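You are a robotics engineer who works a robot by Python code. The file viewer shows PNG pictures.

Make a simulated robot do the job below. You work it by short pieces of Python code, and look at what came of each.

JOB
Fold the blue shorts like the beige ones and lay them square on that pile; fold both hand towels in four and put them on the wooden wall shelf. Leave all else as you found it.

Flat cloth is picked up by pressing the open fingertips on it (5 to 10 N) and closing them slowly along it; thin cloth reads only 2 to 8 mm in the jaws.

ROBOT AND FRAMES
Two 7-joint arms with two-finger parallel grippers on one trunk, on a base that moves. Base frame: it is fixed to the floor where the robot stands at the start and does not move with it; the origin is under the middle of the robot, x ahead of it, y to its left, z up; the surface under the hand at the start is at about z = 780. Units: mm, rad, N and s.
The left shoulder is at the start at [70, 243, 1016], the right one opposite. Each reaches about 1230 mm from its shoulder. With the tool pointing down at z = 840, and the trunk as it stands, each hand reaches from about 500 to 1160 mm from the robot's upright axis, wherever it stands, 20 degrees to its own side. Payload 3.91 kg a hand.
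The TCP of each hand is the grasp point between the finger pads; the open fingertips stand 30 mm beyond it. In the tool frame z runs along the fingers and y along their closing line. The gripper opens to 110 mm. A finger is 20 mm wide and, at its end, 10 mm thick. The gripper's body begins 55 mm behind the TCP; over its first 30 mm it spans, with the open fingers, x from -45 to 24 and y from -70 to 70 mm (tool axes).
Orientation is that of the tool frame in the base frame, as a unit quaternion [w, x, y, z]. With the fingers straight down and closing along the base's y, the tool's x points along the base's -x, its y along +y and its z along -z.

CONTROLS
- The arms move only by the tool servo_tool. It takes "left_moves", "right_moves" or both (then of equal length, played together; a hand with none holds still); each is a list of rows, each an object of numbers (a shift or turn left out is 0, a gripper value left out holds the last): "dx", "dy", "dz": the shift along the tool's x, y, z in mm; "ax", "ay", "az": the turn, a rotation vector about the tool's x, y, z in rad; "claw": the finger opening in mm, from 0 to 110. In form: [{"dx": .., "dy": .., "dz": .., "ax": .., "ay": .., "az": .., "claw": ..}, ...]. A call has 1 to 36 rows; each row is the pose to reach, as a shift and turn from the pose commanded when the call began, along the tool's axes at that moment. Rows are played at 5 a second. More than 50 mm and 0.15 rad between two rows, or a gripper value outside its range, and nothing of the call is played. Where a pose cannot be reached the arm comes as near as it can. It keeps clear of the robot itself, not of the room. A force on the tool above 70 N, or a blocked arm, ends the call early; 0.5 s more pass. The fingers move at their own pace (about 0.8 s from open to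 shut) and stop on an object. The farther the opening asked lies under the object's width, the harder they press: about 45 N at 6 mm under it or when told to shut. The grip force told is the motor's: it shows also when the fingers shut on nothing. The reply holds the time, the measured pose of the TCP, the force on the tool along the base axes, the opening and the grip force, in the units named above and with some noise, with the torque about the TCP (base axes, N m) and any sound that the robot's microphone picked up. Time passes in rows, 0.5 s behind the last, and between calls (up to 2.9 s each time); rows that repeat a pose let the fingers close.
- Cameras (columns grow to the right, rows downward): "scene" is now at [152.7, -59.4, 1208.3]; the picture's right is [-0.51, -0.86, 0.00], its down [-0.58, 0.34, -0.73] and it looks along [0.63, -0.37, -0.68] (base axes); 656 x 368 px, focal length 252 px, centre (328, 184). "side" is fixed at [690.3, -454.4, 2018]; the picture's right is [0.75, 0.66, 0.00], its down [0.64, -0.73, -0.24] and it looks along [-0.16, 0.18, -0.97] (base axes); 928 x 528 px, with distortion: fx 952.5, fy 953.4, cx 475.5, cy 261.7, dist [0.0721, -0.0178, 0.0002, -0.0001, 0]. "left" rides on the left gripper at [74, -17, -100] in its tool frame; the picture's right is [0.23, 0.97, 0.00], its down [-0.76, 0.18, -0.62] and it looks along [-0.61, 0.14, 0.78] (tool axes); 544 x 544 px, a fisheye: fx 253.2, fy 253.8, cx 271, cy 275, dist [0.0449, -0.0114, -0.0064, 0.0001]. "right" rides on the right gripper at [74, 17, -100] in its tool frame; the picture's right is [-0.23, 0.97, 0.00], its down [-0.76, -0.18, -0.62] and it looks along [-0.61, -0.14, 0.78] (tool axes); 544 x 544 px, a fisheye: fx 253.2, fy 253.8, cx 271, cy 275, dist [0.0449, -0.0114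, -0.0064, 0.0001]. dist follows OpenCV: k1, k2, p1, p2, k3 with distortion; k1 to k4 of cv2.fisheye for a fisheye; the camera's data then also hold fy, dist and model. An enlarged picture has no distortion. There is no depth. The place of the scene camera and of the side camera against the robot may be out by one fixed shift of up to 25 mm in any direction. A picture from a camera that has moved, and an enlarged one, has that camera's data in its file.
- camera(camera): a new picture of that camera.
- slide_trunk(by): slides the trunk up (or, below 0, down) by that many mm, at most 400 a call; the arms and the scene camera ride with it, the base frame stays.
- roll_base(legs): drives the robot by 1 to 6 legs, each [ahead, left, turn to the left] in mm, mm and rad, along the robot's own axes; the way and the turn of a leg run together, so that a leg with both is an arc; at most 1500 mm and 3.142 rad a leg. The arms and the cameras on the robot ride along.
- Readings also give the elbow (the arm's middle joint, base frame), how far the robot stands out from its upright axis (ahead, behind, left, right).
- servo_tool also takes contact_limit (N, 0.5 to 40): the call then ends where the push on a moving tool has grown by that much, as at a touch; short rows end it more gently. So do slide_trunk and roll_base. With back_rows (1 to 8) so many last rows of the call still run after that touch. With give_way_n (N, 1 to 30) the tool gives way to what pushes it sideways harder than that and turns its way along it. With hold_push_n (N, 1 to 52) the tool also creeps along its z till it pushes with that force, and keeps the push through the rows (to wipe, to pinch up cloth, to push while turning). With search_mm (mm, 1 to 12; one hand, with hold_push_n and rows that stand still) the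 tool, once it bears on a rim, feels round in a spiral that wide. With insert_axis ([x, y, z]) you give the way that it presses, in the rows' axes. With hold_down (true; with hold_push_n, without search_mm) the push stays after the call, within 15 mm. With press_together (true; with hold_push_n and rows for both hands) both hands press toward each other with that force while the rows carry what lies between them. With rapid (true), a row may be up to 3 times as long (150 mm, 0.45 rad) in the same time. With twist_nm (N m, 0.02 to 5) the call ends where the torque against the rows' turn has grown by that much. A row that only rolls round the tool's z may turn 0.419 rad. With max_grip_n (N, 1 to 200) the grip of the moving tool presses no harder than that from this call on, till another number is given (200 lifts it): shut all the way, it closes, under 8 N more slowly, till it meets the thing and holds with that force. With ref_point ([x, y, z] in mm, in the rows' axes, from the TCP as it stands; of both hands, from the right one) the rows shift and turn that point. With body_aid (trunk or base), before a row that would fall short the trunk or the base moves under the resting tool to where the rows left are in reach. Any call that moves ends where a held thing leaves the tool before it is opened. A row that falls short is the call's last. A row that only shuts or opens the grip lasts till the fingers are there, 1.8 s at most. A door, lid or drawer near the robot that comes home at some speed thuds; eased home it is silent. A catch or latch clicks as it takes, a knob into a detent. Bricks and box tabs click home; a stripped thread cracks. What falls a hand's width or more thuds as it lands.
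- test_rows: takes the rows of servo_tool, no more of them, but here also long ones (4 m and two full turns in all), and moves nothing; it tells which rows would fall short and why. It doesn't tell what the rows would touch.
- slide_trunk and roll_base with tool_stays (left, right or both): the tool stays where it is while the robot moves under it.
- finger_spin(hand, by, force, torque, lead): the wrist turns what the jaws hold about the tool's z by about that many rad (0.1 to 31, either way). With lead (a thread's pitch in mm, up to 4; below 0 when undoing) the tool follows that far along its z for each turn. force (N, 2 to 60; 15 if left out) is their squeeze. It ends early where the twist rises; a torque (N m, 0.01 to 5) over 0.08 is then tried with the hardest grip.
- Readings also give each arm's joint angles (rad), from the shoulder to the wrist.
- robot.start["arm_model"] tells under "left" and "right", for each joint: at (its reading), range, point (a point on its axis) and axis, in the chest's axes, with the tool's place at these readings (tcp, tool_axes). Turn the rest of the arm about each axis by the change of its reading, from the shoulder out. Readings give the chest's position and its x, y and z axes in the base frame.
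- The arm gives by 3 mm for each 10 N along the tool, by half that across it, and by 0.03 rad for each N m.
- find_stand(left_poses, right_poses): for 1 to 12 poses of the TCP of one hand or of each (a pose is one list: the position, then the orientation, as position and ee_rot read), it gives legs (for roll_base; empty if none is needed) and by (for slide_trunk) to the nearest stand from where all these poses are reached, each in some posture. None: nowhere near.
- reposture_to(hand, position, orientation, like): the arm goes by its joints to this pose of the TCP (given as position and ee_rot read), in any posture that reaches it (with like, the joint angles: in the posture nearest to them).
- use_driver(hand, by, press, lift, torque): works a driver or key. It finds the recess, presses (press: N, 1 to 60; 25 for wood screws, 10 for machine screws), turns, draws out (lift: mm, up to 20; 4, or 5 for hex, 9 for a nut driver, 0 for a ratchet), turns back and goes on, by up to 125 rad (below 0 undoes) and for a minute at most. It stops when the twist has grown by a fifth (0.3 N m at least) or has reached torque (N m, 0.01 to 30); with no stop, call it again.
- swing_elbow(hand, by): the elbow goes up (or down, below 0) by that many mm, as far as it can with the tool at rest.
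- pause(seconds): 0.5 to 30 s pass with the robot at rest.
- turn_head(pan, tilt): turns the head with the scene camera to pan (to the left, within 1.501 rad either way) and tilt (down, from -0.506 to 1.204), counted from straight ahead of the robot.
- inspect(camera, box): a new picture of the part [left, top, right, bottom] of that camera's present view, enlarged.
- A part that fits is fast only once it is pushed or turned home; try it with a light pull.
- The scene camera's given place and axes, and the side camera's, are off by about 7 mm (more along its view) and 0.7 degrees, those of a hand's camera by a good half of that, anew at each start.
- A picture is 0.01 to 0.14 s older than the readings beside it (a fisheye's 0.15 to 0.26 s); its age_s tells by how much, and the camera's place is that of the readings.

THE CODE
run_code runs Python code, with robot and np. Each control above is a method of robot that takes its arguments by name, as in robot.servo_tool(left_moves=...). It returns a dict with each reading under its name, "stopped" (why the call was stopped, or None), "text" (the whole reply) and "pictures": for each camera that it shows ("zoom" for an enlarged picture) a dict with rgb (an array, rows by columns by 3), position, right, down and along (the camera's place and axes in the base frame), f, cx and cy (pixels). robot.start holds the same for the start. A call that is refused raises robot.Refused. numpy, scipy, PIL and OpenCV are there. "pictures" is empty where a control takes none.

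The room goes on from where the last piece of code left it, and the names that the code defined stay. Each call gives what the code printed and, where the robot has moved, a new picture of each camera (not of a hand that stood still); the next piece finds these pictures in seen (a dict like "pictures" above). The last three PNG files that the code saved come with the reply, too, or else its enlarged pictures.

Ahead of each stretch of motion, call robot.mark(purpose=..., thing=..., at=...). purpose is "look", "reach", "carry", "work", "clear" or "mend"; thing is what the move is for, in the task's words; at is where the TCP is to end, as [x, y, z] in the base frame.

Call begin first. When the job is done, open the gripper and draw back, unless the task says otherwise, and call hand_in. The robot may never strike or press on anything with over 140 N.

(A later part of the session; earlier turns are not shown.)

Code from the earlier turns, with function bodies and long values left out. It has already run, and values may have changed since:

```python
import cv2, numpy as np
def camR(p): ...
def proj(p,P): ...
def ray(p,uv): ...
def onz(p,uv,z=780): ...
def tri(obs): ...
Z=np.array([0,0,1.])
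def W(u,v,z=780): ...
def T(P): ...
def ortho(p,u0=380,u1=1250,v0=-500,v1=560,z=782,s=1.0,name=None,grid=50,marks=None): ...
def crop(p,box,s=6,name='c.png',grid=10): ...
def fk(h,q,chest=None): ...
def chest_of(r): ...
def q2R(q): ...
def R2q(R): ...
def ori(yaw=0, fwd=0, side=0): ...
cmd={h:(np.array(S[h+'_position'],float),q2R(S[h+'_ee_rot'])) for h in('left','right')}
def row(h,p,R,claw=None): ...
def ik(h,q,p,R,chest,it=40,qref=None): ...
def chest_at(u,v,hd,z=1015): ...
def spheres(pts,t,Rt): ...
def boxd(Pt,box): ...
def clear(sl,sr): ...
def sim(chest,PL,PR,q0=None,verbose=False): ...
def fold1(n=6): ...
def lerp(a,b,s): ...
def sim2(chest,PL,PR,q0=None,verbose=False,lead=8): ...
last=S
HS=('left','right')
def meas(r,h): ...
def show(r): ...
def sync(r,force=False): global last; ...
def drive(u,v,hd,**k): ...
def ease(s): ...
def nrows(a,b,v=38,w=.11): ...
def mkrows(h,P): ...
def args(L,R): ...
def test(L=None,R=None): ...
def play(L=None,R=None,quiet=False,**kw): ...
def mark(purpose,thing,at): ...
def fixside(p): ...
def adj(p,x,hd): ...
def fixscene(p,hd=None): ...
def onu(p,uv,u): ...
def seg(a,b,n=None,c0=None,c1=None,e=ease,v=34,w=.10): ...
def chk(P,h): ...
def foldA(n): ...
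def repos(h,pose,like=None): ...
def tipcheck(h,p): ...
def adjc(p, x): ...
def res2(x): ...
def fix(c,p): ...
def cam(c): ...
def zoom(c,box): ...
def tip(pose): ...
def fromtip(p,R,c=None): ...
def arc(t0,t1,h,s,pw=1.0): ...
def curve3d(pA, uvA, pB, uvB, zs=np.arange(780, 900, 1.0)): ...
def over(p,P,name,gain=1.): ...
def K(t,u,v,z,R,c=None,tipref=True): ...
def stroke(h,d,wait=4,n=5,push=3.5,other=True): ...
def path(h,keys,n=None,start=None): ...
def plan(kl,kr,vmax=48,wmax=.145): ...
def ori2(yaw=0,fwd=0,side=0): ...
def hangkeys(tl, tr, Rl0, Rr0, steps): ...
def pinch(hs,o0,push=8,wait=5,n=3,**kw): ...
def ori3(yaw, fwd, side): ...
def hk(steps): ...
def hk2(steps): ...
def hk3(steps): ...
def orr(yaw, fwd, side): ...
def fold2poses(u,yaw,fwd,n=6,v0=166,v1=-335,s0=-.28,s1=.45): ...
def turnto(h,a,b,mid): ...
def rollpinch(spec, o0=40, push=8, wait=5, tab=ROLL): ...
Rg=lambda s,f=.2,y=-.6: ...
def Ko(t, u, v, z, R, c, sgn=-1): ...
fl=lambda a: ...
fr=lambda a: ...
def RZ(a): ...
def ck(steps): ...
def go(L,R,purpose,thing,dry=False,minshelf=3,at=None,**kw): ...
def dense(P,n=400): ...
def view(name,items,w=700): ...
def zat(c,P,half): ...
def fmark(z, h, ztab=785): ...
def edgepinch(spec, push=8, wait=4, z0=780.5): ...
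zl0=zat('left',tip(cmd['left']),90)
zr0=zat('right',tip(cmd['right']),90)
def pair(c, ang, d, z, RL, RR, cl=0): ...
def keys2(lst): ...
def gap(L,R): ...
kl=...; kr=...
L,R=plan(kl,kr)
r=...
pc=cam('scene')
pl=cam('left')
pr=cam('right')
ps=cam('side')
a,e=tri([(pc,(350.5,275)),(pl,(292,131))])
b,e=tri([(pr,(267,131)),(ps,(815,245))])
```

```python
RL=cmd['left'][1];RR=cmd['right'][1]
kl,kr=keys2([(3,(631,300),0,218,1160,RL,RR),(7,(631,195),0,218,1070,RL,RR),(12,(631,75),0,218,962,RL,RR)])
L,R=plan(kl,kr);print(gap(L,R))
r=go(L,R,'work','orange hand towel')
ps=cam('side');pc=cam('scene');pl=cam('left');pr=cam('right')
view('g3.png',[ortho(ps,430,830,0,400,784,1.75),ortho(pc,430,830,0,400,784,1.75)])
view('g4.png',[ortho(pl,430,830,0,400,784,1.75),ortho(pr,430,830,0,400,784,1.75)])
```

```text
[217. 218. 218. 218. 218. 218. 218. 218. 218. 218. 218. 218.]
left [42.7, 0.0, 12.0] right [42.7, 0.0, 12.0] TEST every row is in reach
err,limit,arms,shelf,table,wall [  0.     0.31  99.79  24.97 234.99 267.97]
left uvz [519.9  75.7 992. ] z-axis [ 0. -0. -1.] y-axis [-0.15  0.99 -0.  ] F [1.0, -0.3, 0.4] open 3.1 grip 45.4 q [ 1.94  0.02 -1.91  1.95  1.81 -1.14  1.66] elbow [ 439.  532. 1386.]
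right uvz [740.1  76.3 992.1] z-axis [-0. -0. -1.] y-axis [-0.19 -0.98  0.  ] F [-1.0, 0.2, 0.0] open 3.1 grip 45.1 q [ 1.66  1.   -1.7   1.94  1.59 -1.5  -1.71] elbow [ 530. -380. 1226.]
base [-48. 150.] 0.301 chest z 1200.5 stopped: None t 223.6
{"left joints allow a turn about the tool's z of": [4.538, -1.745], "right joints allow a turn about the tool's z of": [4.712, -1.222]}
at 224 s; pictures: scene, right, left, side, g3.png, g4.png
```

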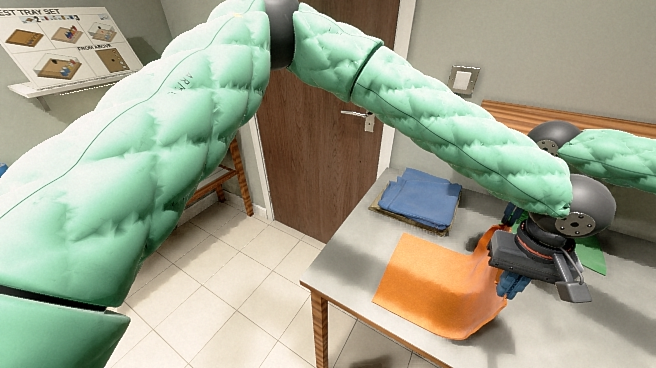

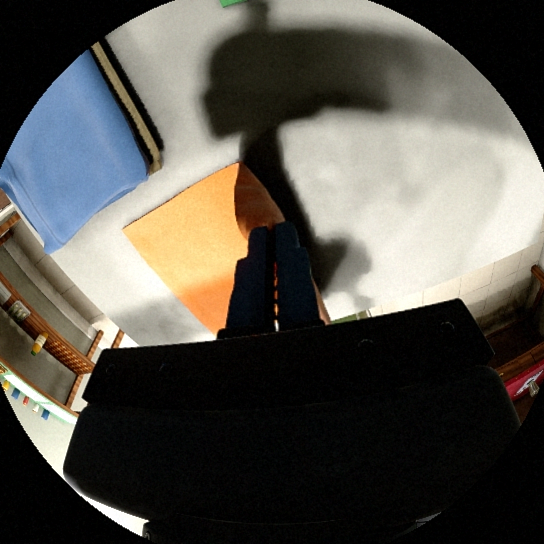

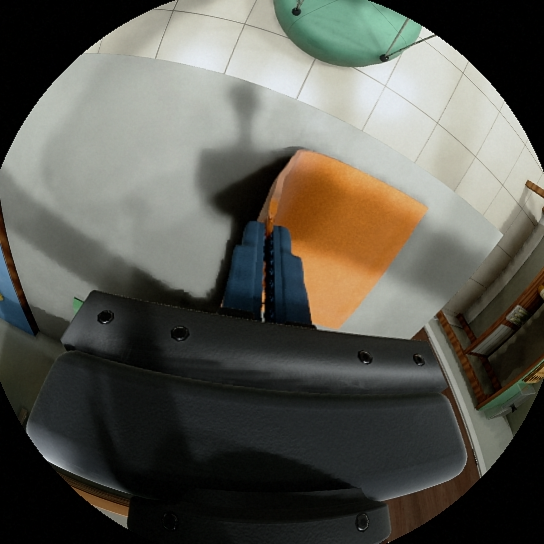

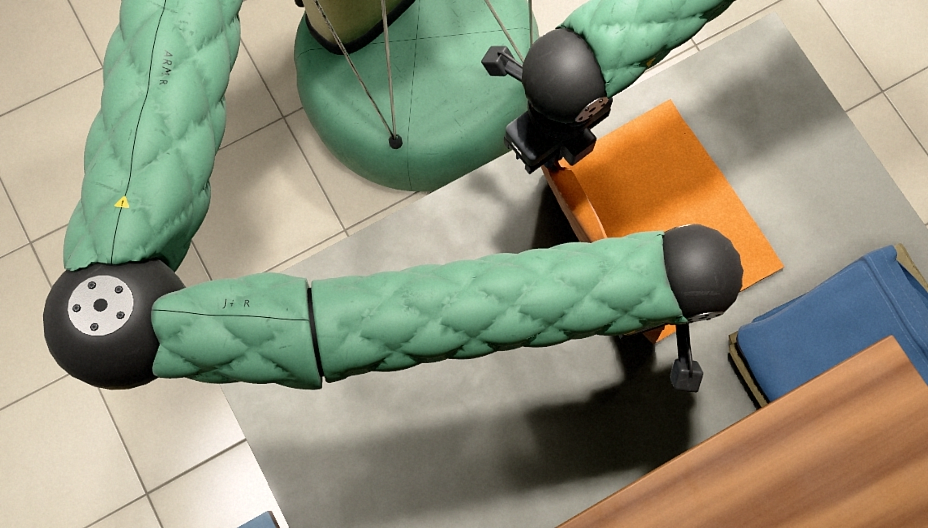

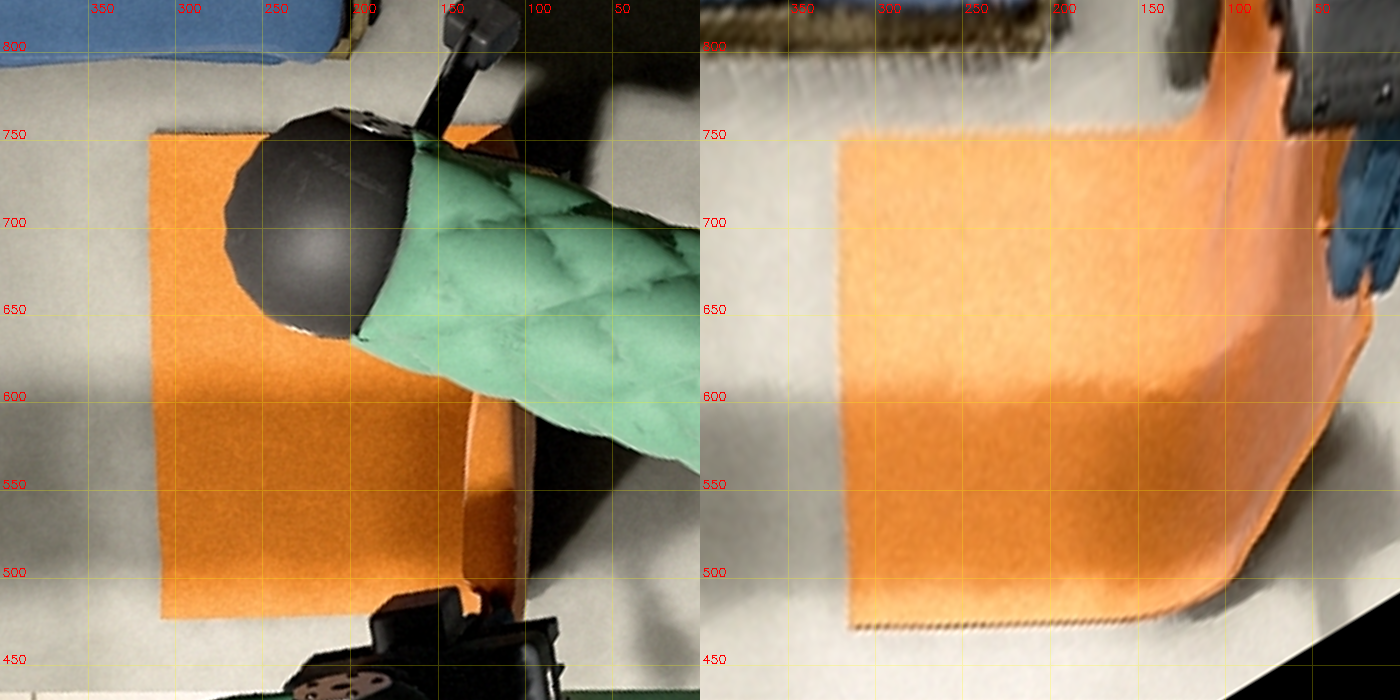

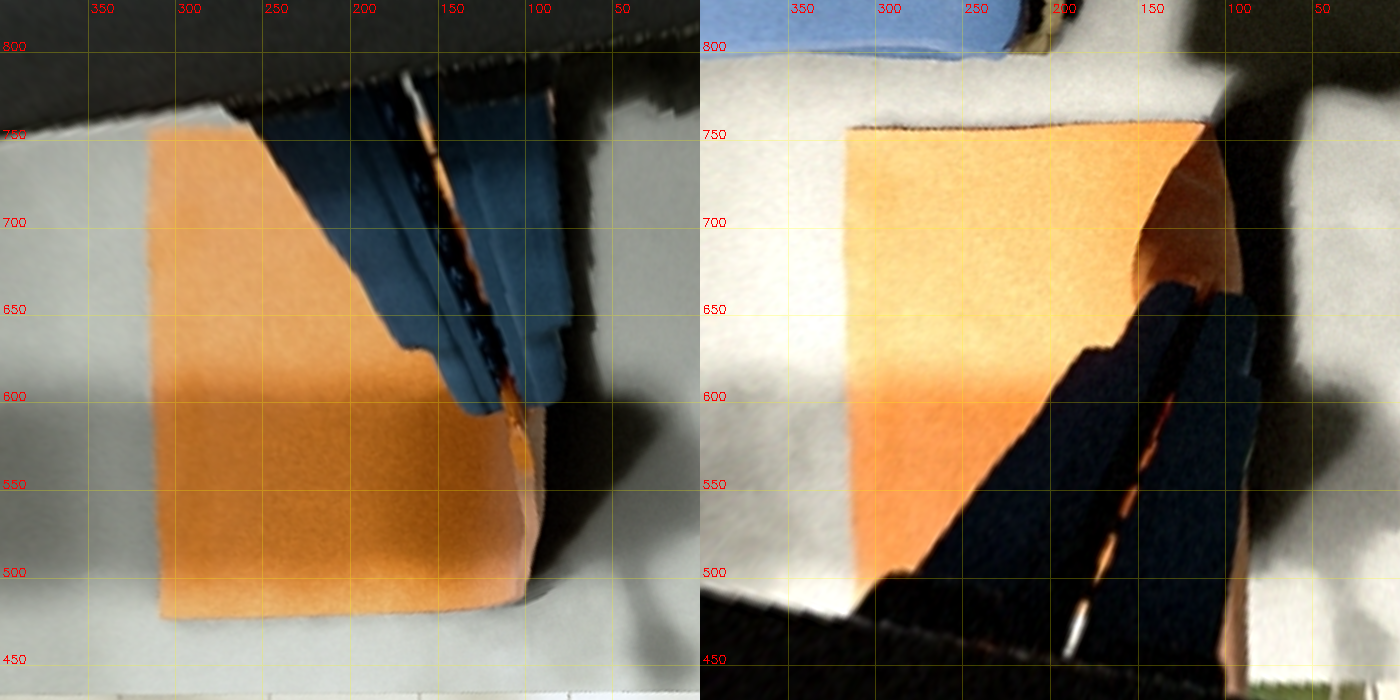

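```python
kl,kr=keys2([(3,(627,140),-.005,219,940,ori3(.28,0,-.15),ori3(2.83,0,.12)),
             (6,(620,210),0,220,895,ori3(.48,0,-.33),ori3(2.64,0,.3)),
             (9,(615,265),.008,222,836,ori3(.66,0,-.48),ori3(2.48,0,.47)),
             (12,(613.5,288),.012,224,804,ori3(.75,0,-.55),ori3(2.4,0,.55))])
L,R=plan(kl,kr);print(gap(L,R))
r=go(L,R,'work','orange hand towel')
ps=cam('side');pc=cam('scene');pl=cam('left');pr=cam('right')
view('g5.png',[ortho(ps,430,830,0,400,786,1.75),ortho(pc,430,830,0,400,786,1.75)])
view('g6.png',[zat('left',tip(cmd['left']),100),zat('right',tip(cmd['right']),100)])
view('g7.png',[zat('scene',W(600,230,790),65)])
```

```text
[218. 219. 219. 219. 219. 220. 221. 221. 222. 223. 224. 224.]
left [30.6, 0.094, 12.0] right [30.5, 0.093, 12.0] TEST every row is in reach
err,limit,arms,shelf,table,wall [  0.01   0.27 114.82  34.84  52.43 253.79]
left uvz [489.5 301.3 830.9] z-axis [ 0.36 -0.38 -0.85] y-axis [-0.58  0.63 -0.52] F [2.2, -1.3, 0.0] open 3.5 grip 45.1 q [ 1.61  0.62 -2.08  2.27  0.83 -0.76  2.39] elbow [ 298.  815. 1198.]
right uvz [735.7 304.4 830.9] z-axis [-0.35 -0.38 -0.86] y-axis [-0.58 -0.63  0.52] F [-1.4, 0.1, -0.1] open 3.1 grip 45.8 q [ 1.49  0.4  -1.83  1.39  1.78 -1.76 -1.11] elbow [ 631.  -78. 1150.]
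base [-48. 150.] 0.303 chest z 1199.6 stopped: None t 227.4
{"left joints allow a turn about the tool's z of": [6.109, -1.92], "right joints allow a turn about the tool's z of": [4.363, -1.745]}
at 227 s; pictures: scene, right, left, side, g5.png, g6.png, g7.png
```

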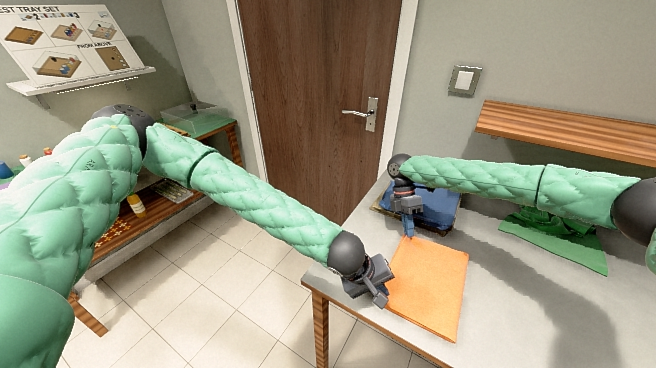

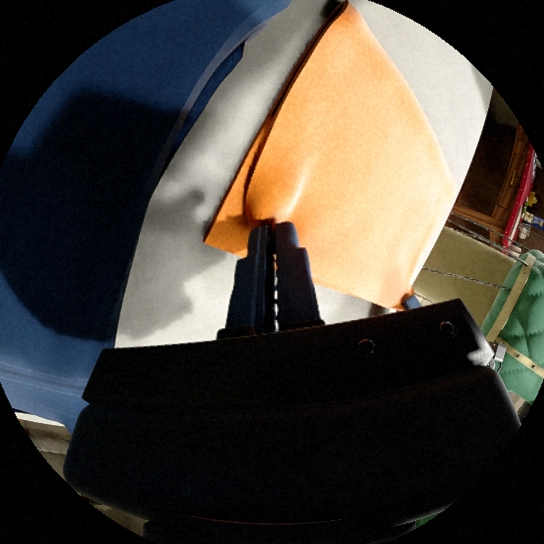

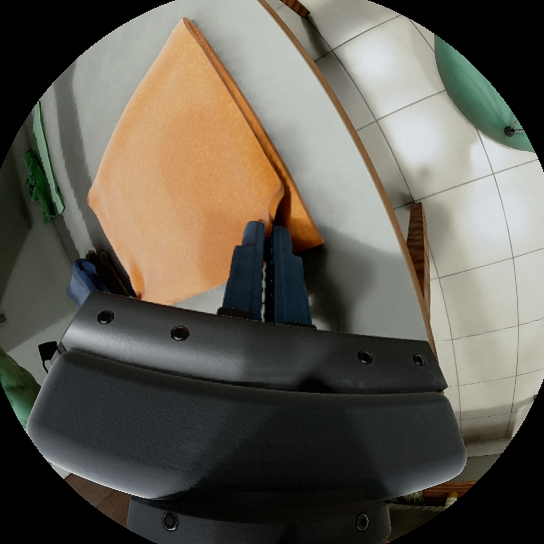

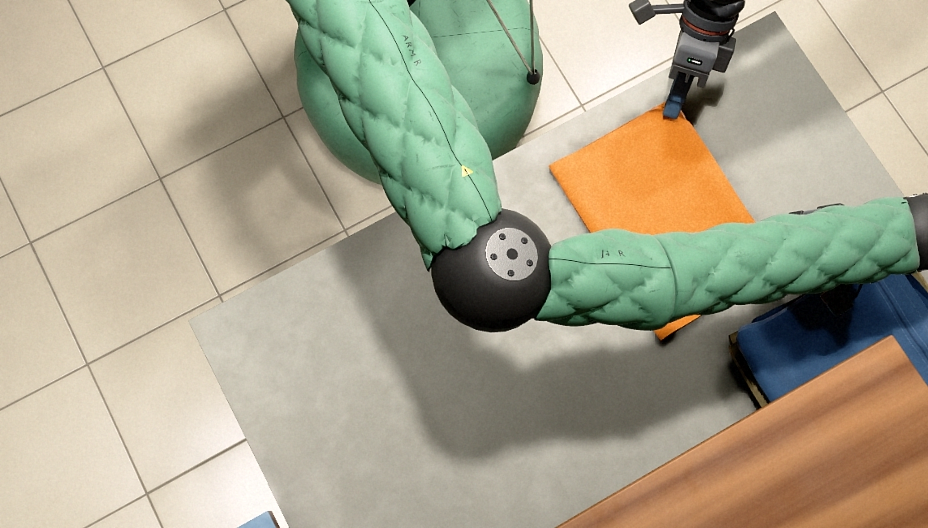

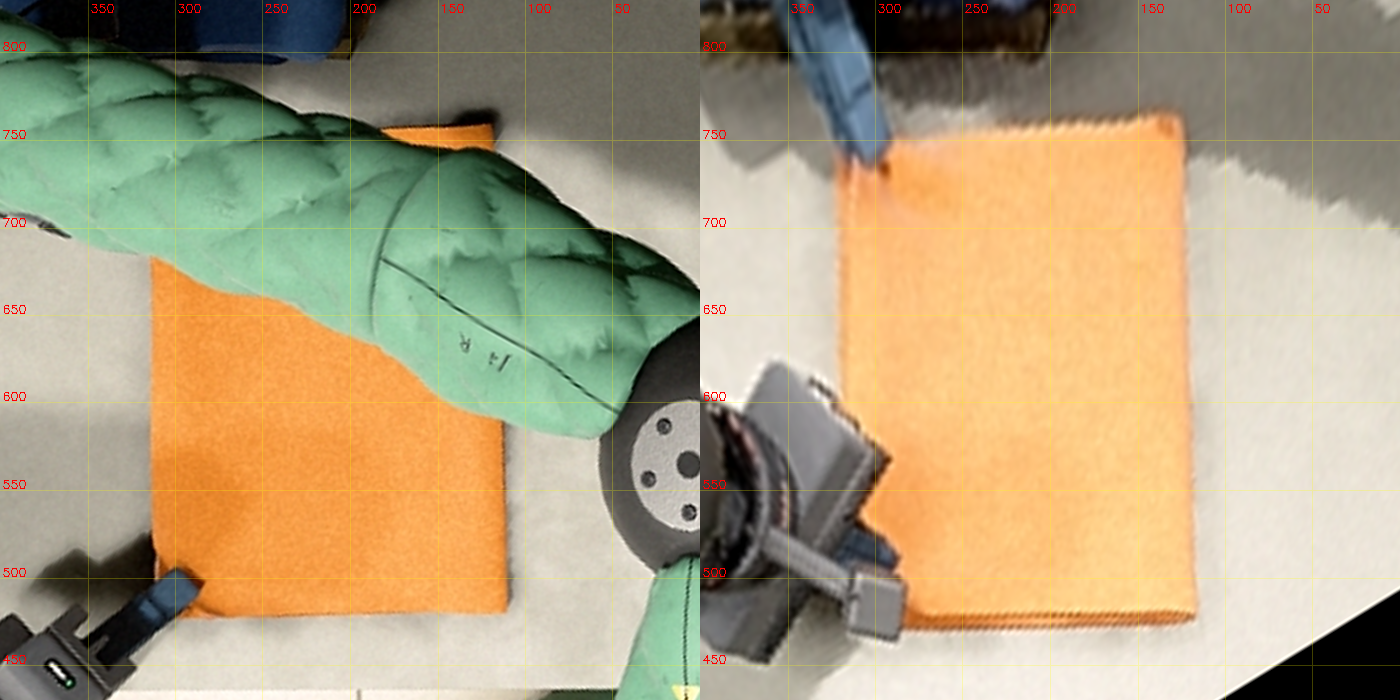

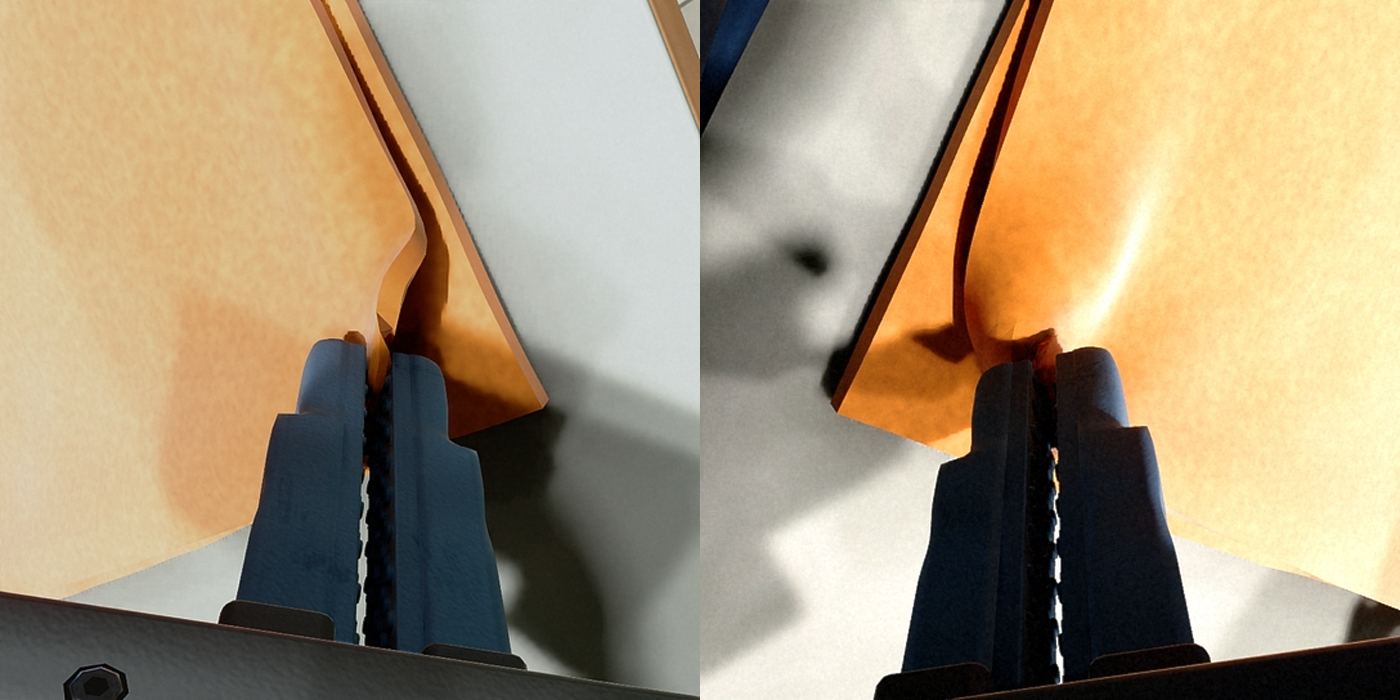

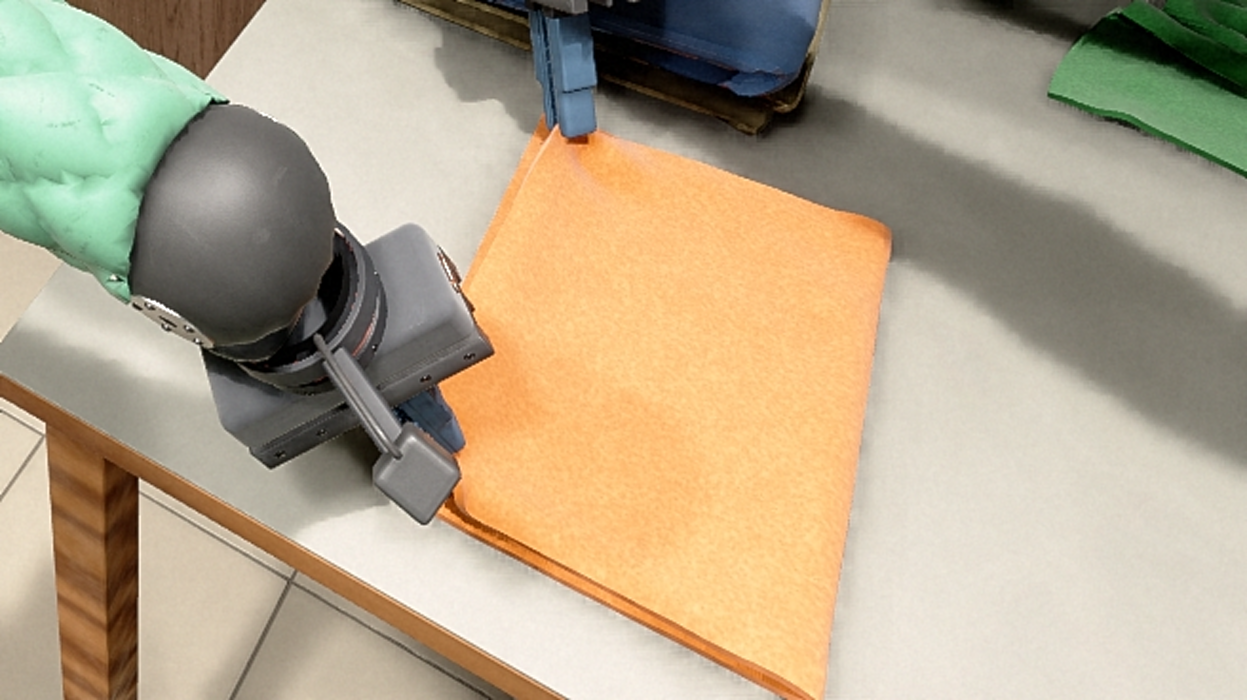

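```python
tL=T(tip(cmd['left']));tR=T(tip(cmd['right']));RL=cmd['left'][1];RR=cmd['right'][1]
kl=[K(1,tL[0],tL[1],tL[2]+1,RL,18),K(2,tL[0]-1,tL[1]+1,tL[2]+4,RL,32),K(3,tL[0]-3,tL[1]+3,tL[2]+9,RL,34),K(6,490,305,850,ori3(.5,0,-.42),40),
    K(14,545,320,875,ori3(-.55,0,-.15),55),K(22,617,293,835,ori3(-np.pi/2,0,0),62)]
kr=[K(1,tR[0],tR[1],tR[2]+1,RR,18),K(2,tR[0]+1,tR[1]+1,tR[2]+4,RR,32),K(3,tR[0]+3,tR[1]+3,tR[2]+9,RR,34),K(6,733,298,850,ori3(2.3,0,.42),40),
    K(14,690,190,875,ori3(1.9,0,.12),55),K(22,621,135,835,ori3(np.pi/2,0,0),62)]
L,R=plan(kl,kr)
r=go(L,R,'reach','orange hand towel',dry=True)
w=sim(chest_of(last),L[2::3],R[2::3],last,verbose=True)
```

```text
left [14.4, 0.145, 26.0] right [18.0, 0.058, 26.0] TEST every row is in reach
err,limit,arms,shelf,table,wall [  0.01   0.25  58.05  68.39  55.3  250.53]
NOT PLAYED
l [ 1.61  0.61 -2.08  2.26  0.85 -0.75  2.39] [ 304.  817. 1196.] 0 r [ 1.5   0.39 -1.85  1.36  1.81 -1.75 -1.14] [ 635.  -67. 1155.] 0 [168.  87.  59. 252.]
l [ 1.77  0.59 -2.16  2.26  1.1  -0.68  2.14] [ 308.  808. 1268.] 0 r [ 1.54  0.43 -1.83  1.41  1.81 -1.7  -1.06] [ 635.  -85. 1174.] 0 [166.  75.  96. 255.]
l [ 1.91  0.51 -2.25  2.22  1.44 -0.62  1.67] [ 321.  778. 1337.] 0 r [ 1.56  0.49 -1.81  1.5   1.79 -1.62 -0.93] [ 633. -120. 1187.] 0 [152.  69. 122. 270.]
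l [ 1.94  0.47 -2.24  2.13  1.7  -0.71  1.14] [ 333.  758. 1354.] 0 r [ 1.58  0.61 -1.81  1.65  1.74 -1.52 -0.76] [ 621. -183. 1198.] 0 [121.  81. 137. 300.]
l [ 1.92  0.42 -2.2   2.04  1.82 -0.87  0.71] [ 350.  739. 1351.] 0 r [ 1.6   0.74 -1.81  1.81  1.67 -1.44 -0.61] [ 601. -249. 1205.] 0 [ 96.  95. 145. 330.]
l [ 1.9   0.38 -2.17  1.97  1.83 -0.97  0.36] [ 368.  720. 1345.] 0 r [ 1.61  0.82 -1.83  1.91  1.6  -1.39 -0.45] [ 584. -288. 1207.] 0 [ 83. 126. 145. 352.]
l [ 1.86  0.33 -2.15  1.9   1.77 -1.02 -0.04] [ 389.  697. 1328.] 0 r [ 1.6   0.88 -1.85  2.02  1.52 -1.34 -0.25] [ 569. -318. 1202.] 0 [ 69. 167. 129. 383.]
l [ 1.83  0.28 -2.15  1.85  1.71 -1.03 -0.34] [ 406.  677. 1312.] 0 r [ 1.58  0.92 -1.87  2.09  1.43 -1.31 -0.1 ] [ 558. -338. 1195.] 0 [ 59. 202. 113. 409.]
at 227 s; pictures: scene, side
```

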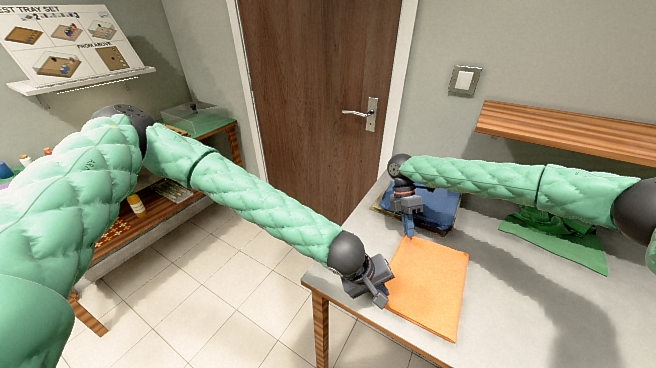

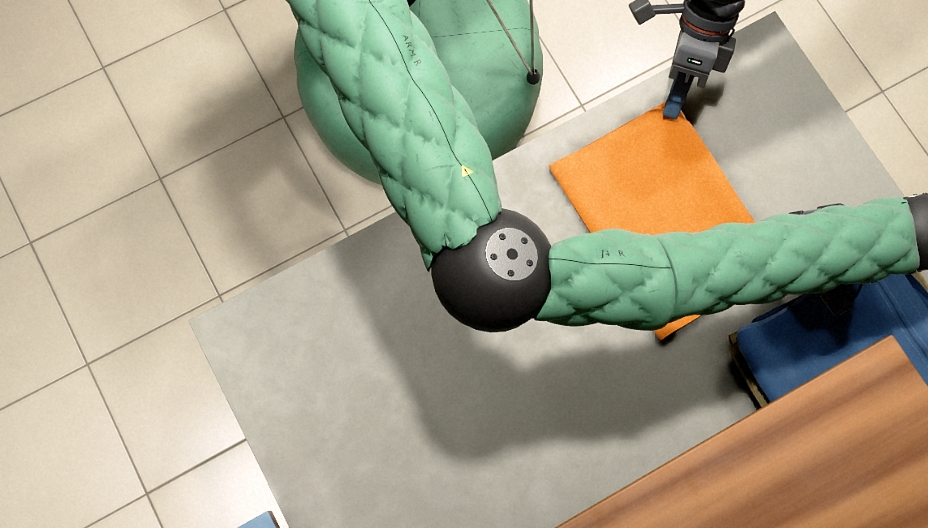

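```python
L,R=plan(kl[:4],kr[:4])
r=go(L,R,'clear','orange hand towel')
view('g8.png',[zat('left',W(495,295,790),100),zat('right',W(735,295,790),100)])
view('g9.png',[zat('scene',W(600,230,790),65)])
```

```text
left [18.4, 0.136, 6.0] right [17.3, 0.079, 6.0] TEST every row is in reach
err,limit,arms,shelf,table,wall [  0.01   0.25 162.22  74.14  56.43 251.99]
left uvz [482.1 317.  878.5] z-axis [ 0.2  -0.36 -0.91] y-axis [-0.44  0.8  -0.41] F [0.6, -0.5, 0.1] open 40.6 grip 0.1 q [ 1.84  0.58 -2.2   2.27  1.24 -0.67  1.97] elbow [ 302.  795. 1306.]
right uvz [741.3 307.4 878.3] z-axis [-0.3  -0.27 -0.92] y-axis [-0.68 -0.61  0.4 ] F [0.8, -0.2, -0.2] open 40.2 grip 0.0 q [ 1.54  0.46 -1.78  1.47  1.78 -1.68 -0.99] elbow [ 631. -108. 1175.]
base [-48. 150.] 0.301 chest z 1199.7 stopped: None t 229.8
{"left joints allow a turn about the tool's z of": [5.236, -1.222], "right joints allow a turn about the tool's z of": [4.189, -1.92]}
at 230 s; pictures: scene, right, left, side, g8.png, g9.png
```

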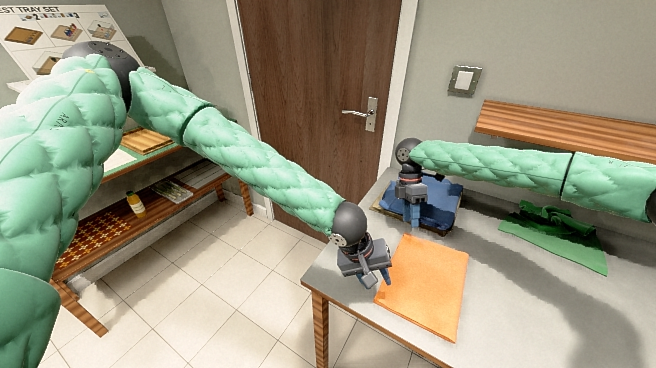

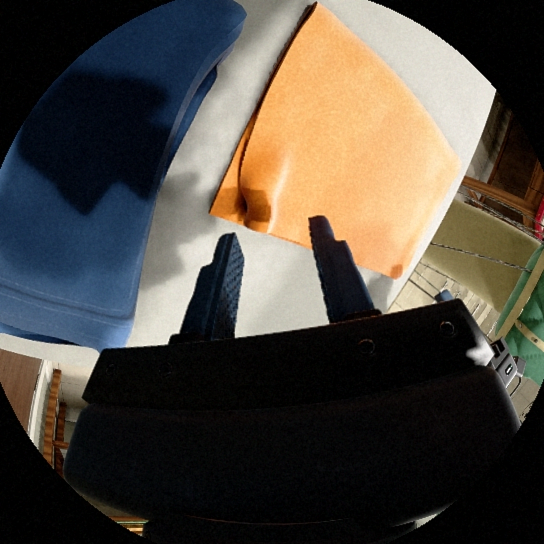

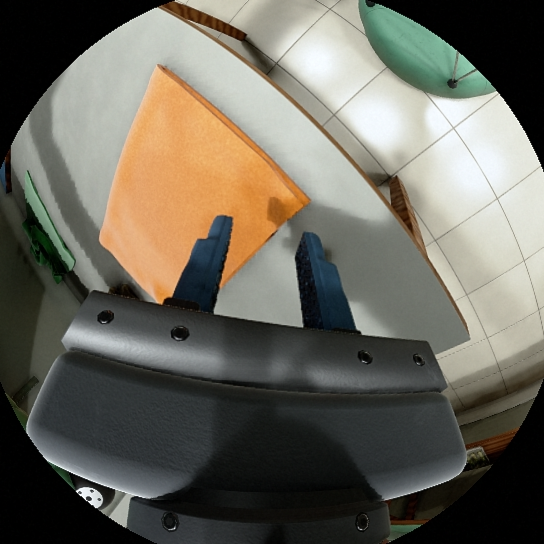

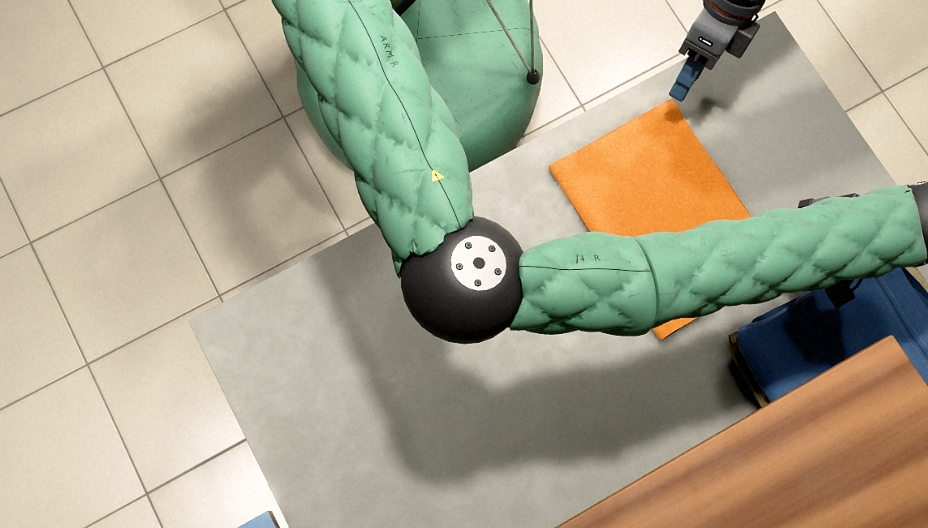

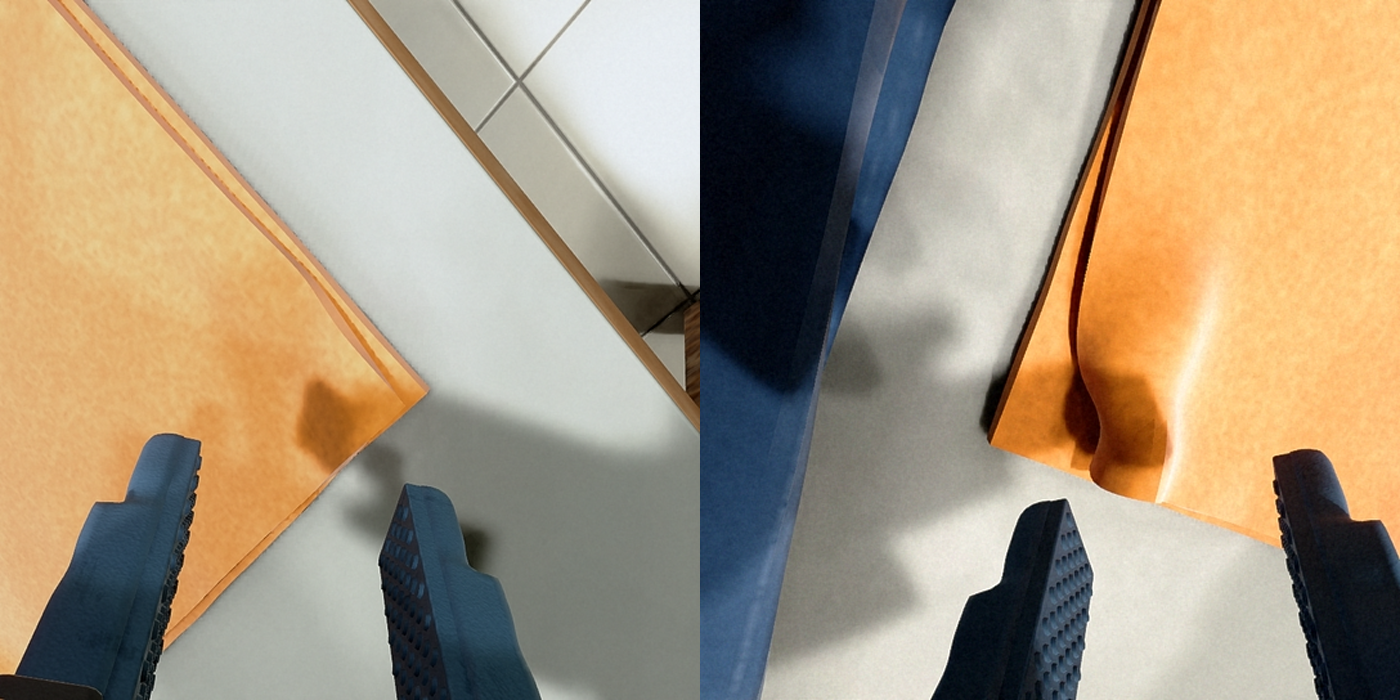

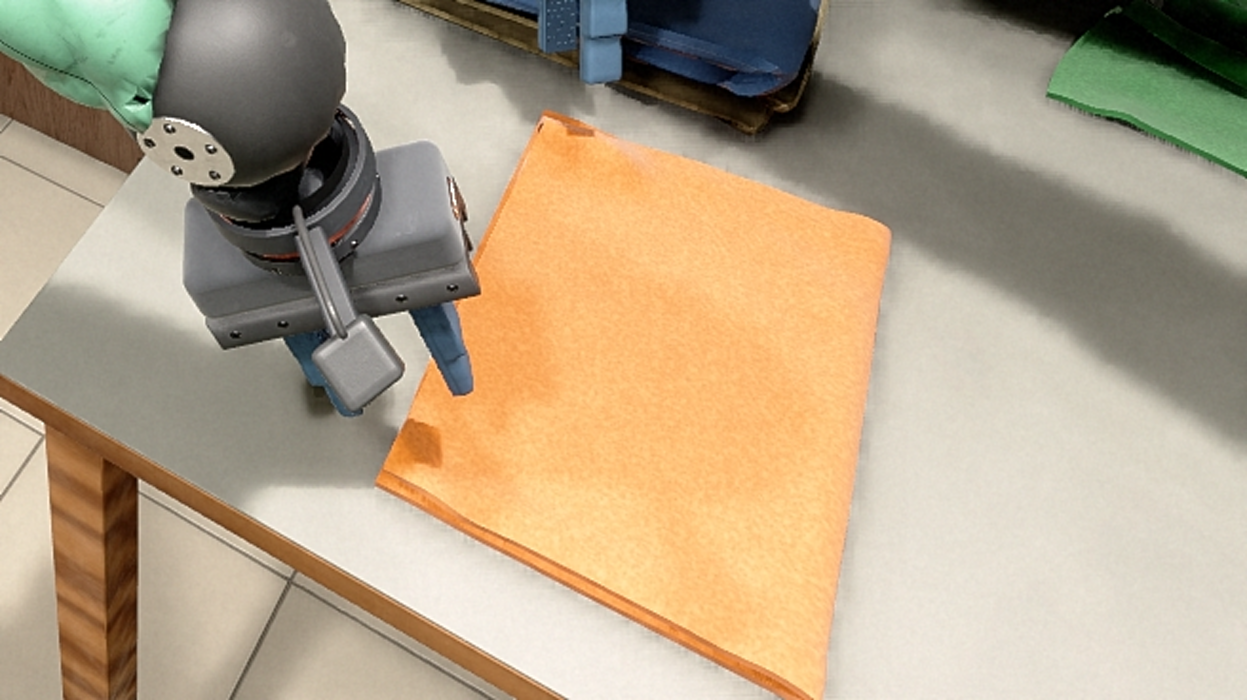

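```python
kl=[K(8,550,318,868,ori3(-.55,0,-.17),55),K(16,617,292,815,ori3(-np.pi/2,0,0),62)]
kr=[K(8,685,195,868,ori3(1.9,0,.14),55),K(16,621,136,815,ori3(np.pi/2,0,0),62)]
L,R=plan(kl,kr)
r=go(L,R,'reach','orange hand towel')
ps=cam('side');pc=cam('scene');pl=cam('left');pr=cam('right')
view('h1.png',[ortho(pl,430,830,0,400,786,1.75),ortho(pr,430,830,0,400,786,1.75)])
view('h2.png',[fmark(zat('left',W(617,295,790),130),'left',789),fmark(zat('right',W(621,135,790),130),'right',789)])
```

```text
left [12.2, 0.143, 20.0] right [16.5, 0.065, 20.0] TEST every row is in reach
err,limit,arms,shelf,table,wall [  0.     0.29  56.05  72.54  87.99 265.19]
left uvz [615.3 293.2 845.5] z-axis [-0.    0.01 -1.  ] y-axis [ 1.  0. -0.] F [0.2, -0.1, 0.2] open 62.4 grip 0.0 q [ 1.78  0.29 -2.13  1.85  1.64 -1.04 -0.39] elbow [ 405.  676. 1293.]
right uvz [621.8 137.7 845.1] z-axis [ 0.    0.01 -1.  ] y-axis [-1. -0. -0.] F [0.3, 0.2, -0.2] open 60.8 grip 0.1 q [ 1.5   0.92 -1.82  2.11  1.36 -1.32 -0.04] elbow [ 552. -346. 1168.]
base [-48. 150.] 0.301 chest z 1201.4 stopped: None t 234.9
{"left joints allow a turn about the tool's z of": [2.443, -3.491], "right joints allow a turn about the tool's z of": [3.142, -2.967]}
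at 235 s; pictures: scene, right, left, side, h1.png, h2.png
```

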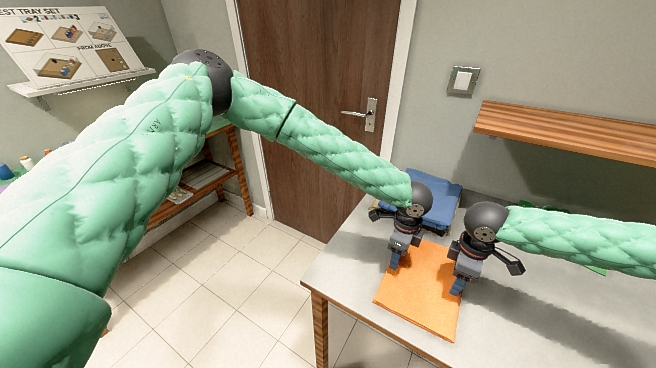

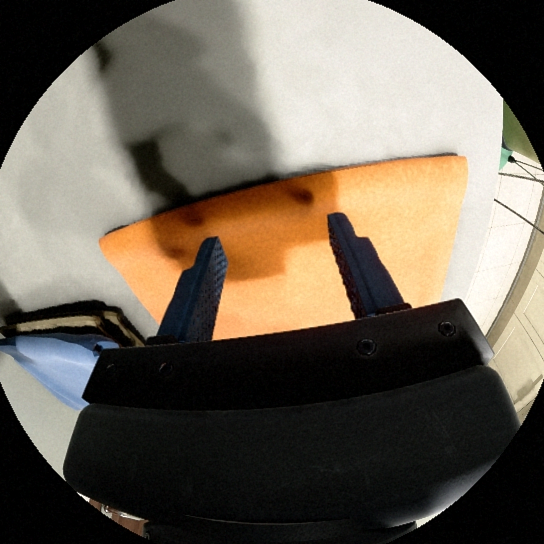

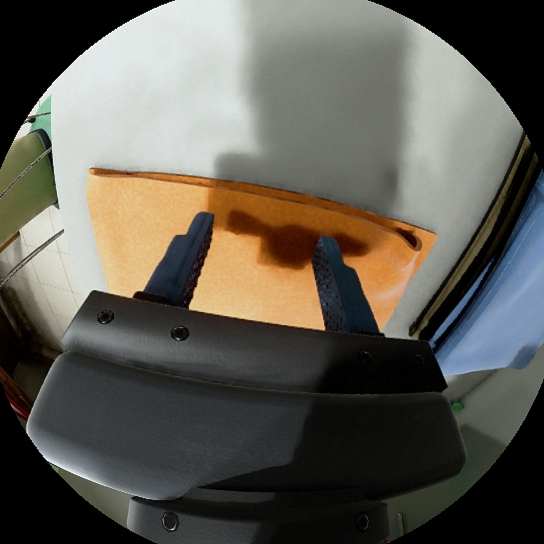

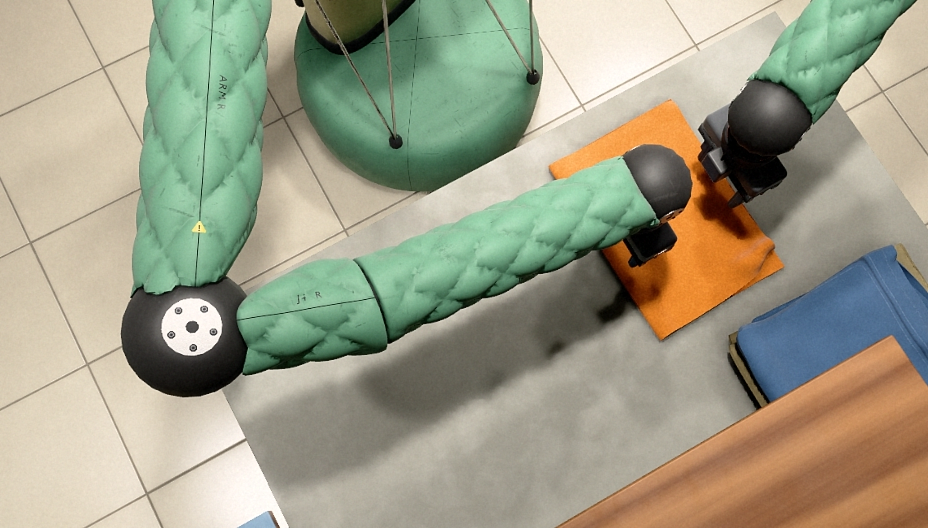

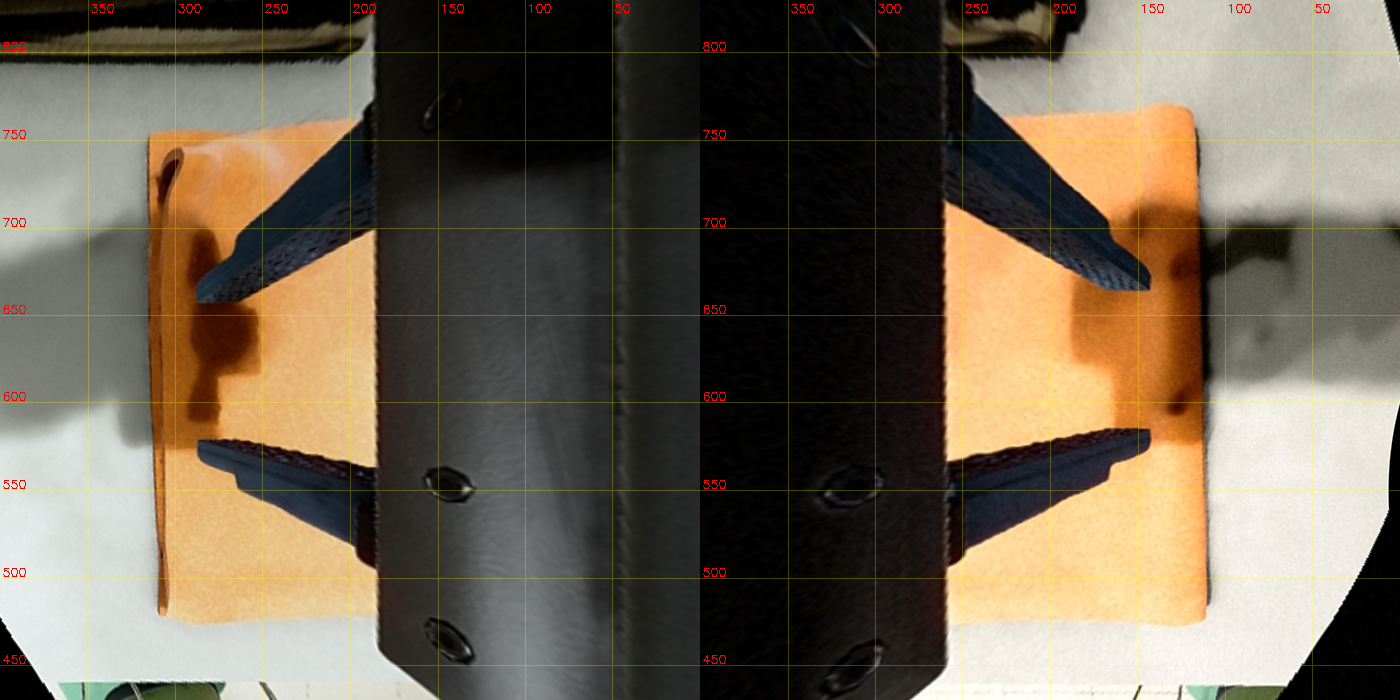

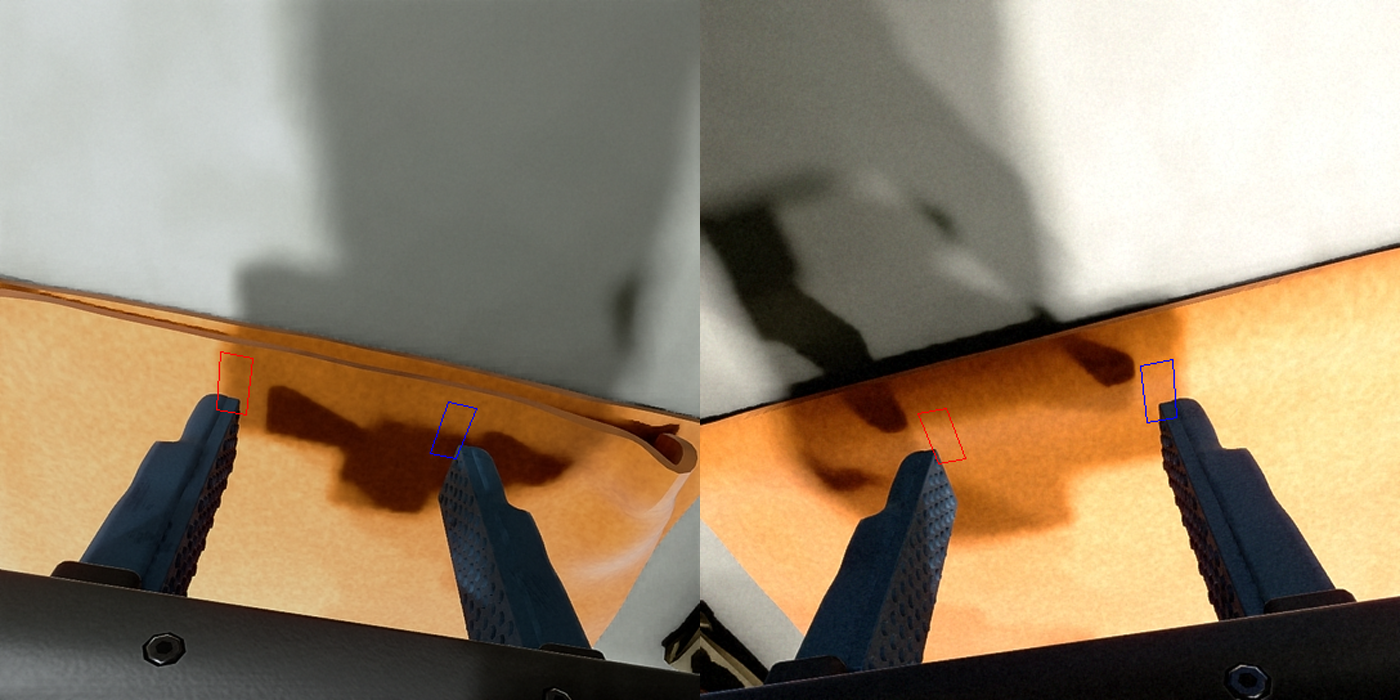

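```python
kl=[K(3,617,291,790,ori3(-np.pi/2,0,0),62)];kr=[K(3,621,136,790,ori3(np.pi/2,0,0),62)]
L,R=plan(kl,kr)
r=go(L,R,'reach','orange hand towel')
mark('work','orange hand towel',cmd['right'][0])
r=pinch(HS,62,push=8,wait=3,n=3)
for h in HS:
    m=meas(r,h);cmd[h]=(m[0]+2.5*m[1][:,2],cmd[h][1])
view('h3.png',[zat('left',tip(cmd['left']),90),zat('right',tip(cmd['right']),90)])
view('h4.png',[zat('scene',W(600,230,790),65)])
```

```text
left [12.0, 0.0, 3.0] right [12.0, 0.0, 3.0] TEST every row is in reach
err,limit,arms,shelf,table,wall [  0.     0.42  55.05 221.97  62.99 416.  ]
left uvz [615.  292.6 820.6] z-axis [-0.    0.01 -1.  ] y-axis [ 1.  0. -0.] F [0.6, -0.6, 0.6] open 62.4 grip 0.1 q [ 1.75  0.28 -2.14  1.83  1.61 -1.03 -0.38] elbow [ 409.  672. 1276.]
right uvz [620.8 137.9 820.1] z-axis [ 0.    0.01 -1.  ] y-axis [-1. -0. -0.] F [0.4, 0.0, -0.3] open 60.8 grip 0.1 q [ 1.48  0.91 -1.84  2.1   1.33 -1.29 -0.04] elbow [ 553. -342. 1158.]
base [-48. 150.] 0.301 chest z 1200.5 stopped: None t 236.0
{"left joints allow a turn about the tool's z of": [2.443, -3.491], "right joints allow a turn about the tool's z of": [3.142, -2.967]}
resync right 5.1 0.008
left uvz [615.4 291.6 817.8] z-axis [-0.01  0.   -1.  ] y-axis [ 1.   -0.01 -0.01] F [-1.9, -1.7, 8.5] open 9.0 grip 43.2 q [ 1.74  0.28 -2.14  1.82  1.61 -1.03 -0.39] elbow [ 410.  674. 1270.]
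right uvz [621.4 139.1 816. ] z-axis [-0.    0.01 -1.  ] y-axis [-1.  0.  0.] F [0.6, 0.9, 7.2] open 9.4 grip 45.2 q [ 1.47  0.91 -1.84  2.09  1.33 -1.29 -0.04] elbow [ 555. -339. 1155.]
base [-48. 150.] 0.301 chest z 1200.2 stopped: None t 239.5
{'left_mean force': [-0.35, -0.9, 6.67], 'right_mean force': [0.45, 0.32, 6.9], "left joints allow a turn about the tool's z of": [2.443, -3.491], "right joints allow a turn about the tool's z of": [3.142, -2.967]}
at 240 s; pictures: scene, right, left, side, h3.png, h4.png
```

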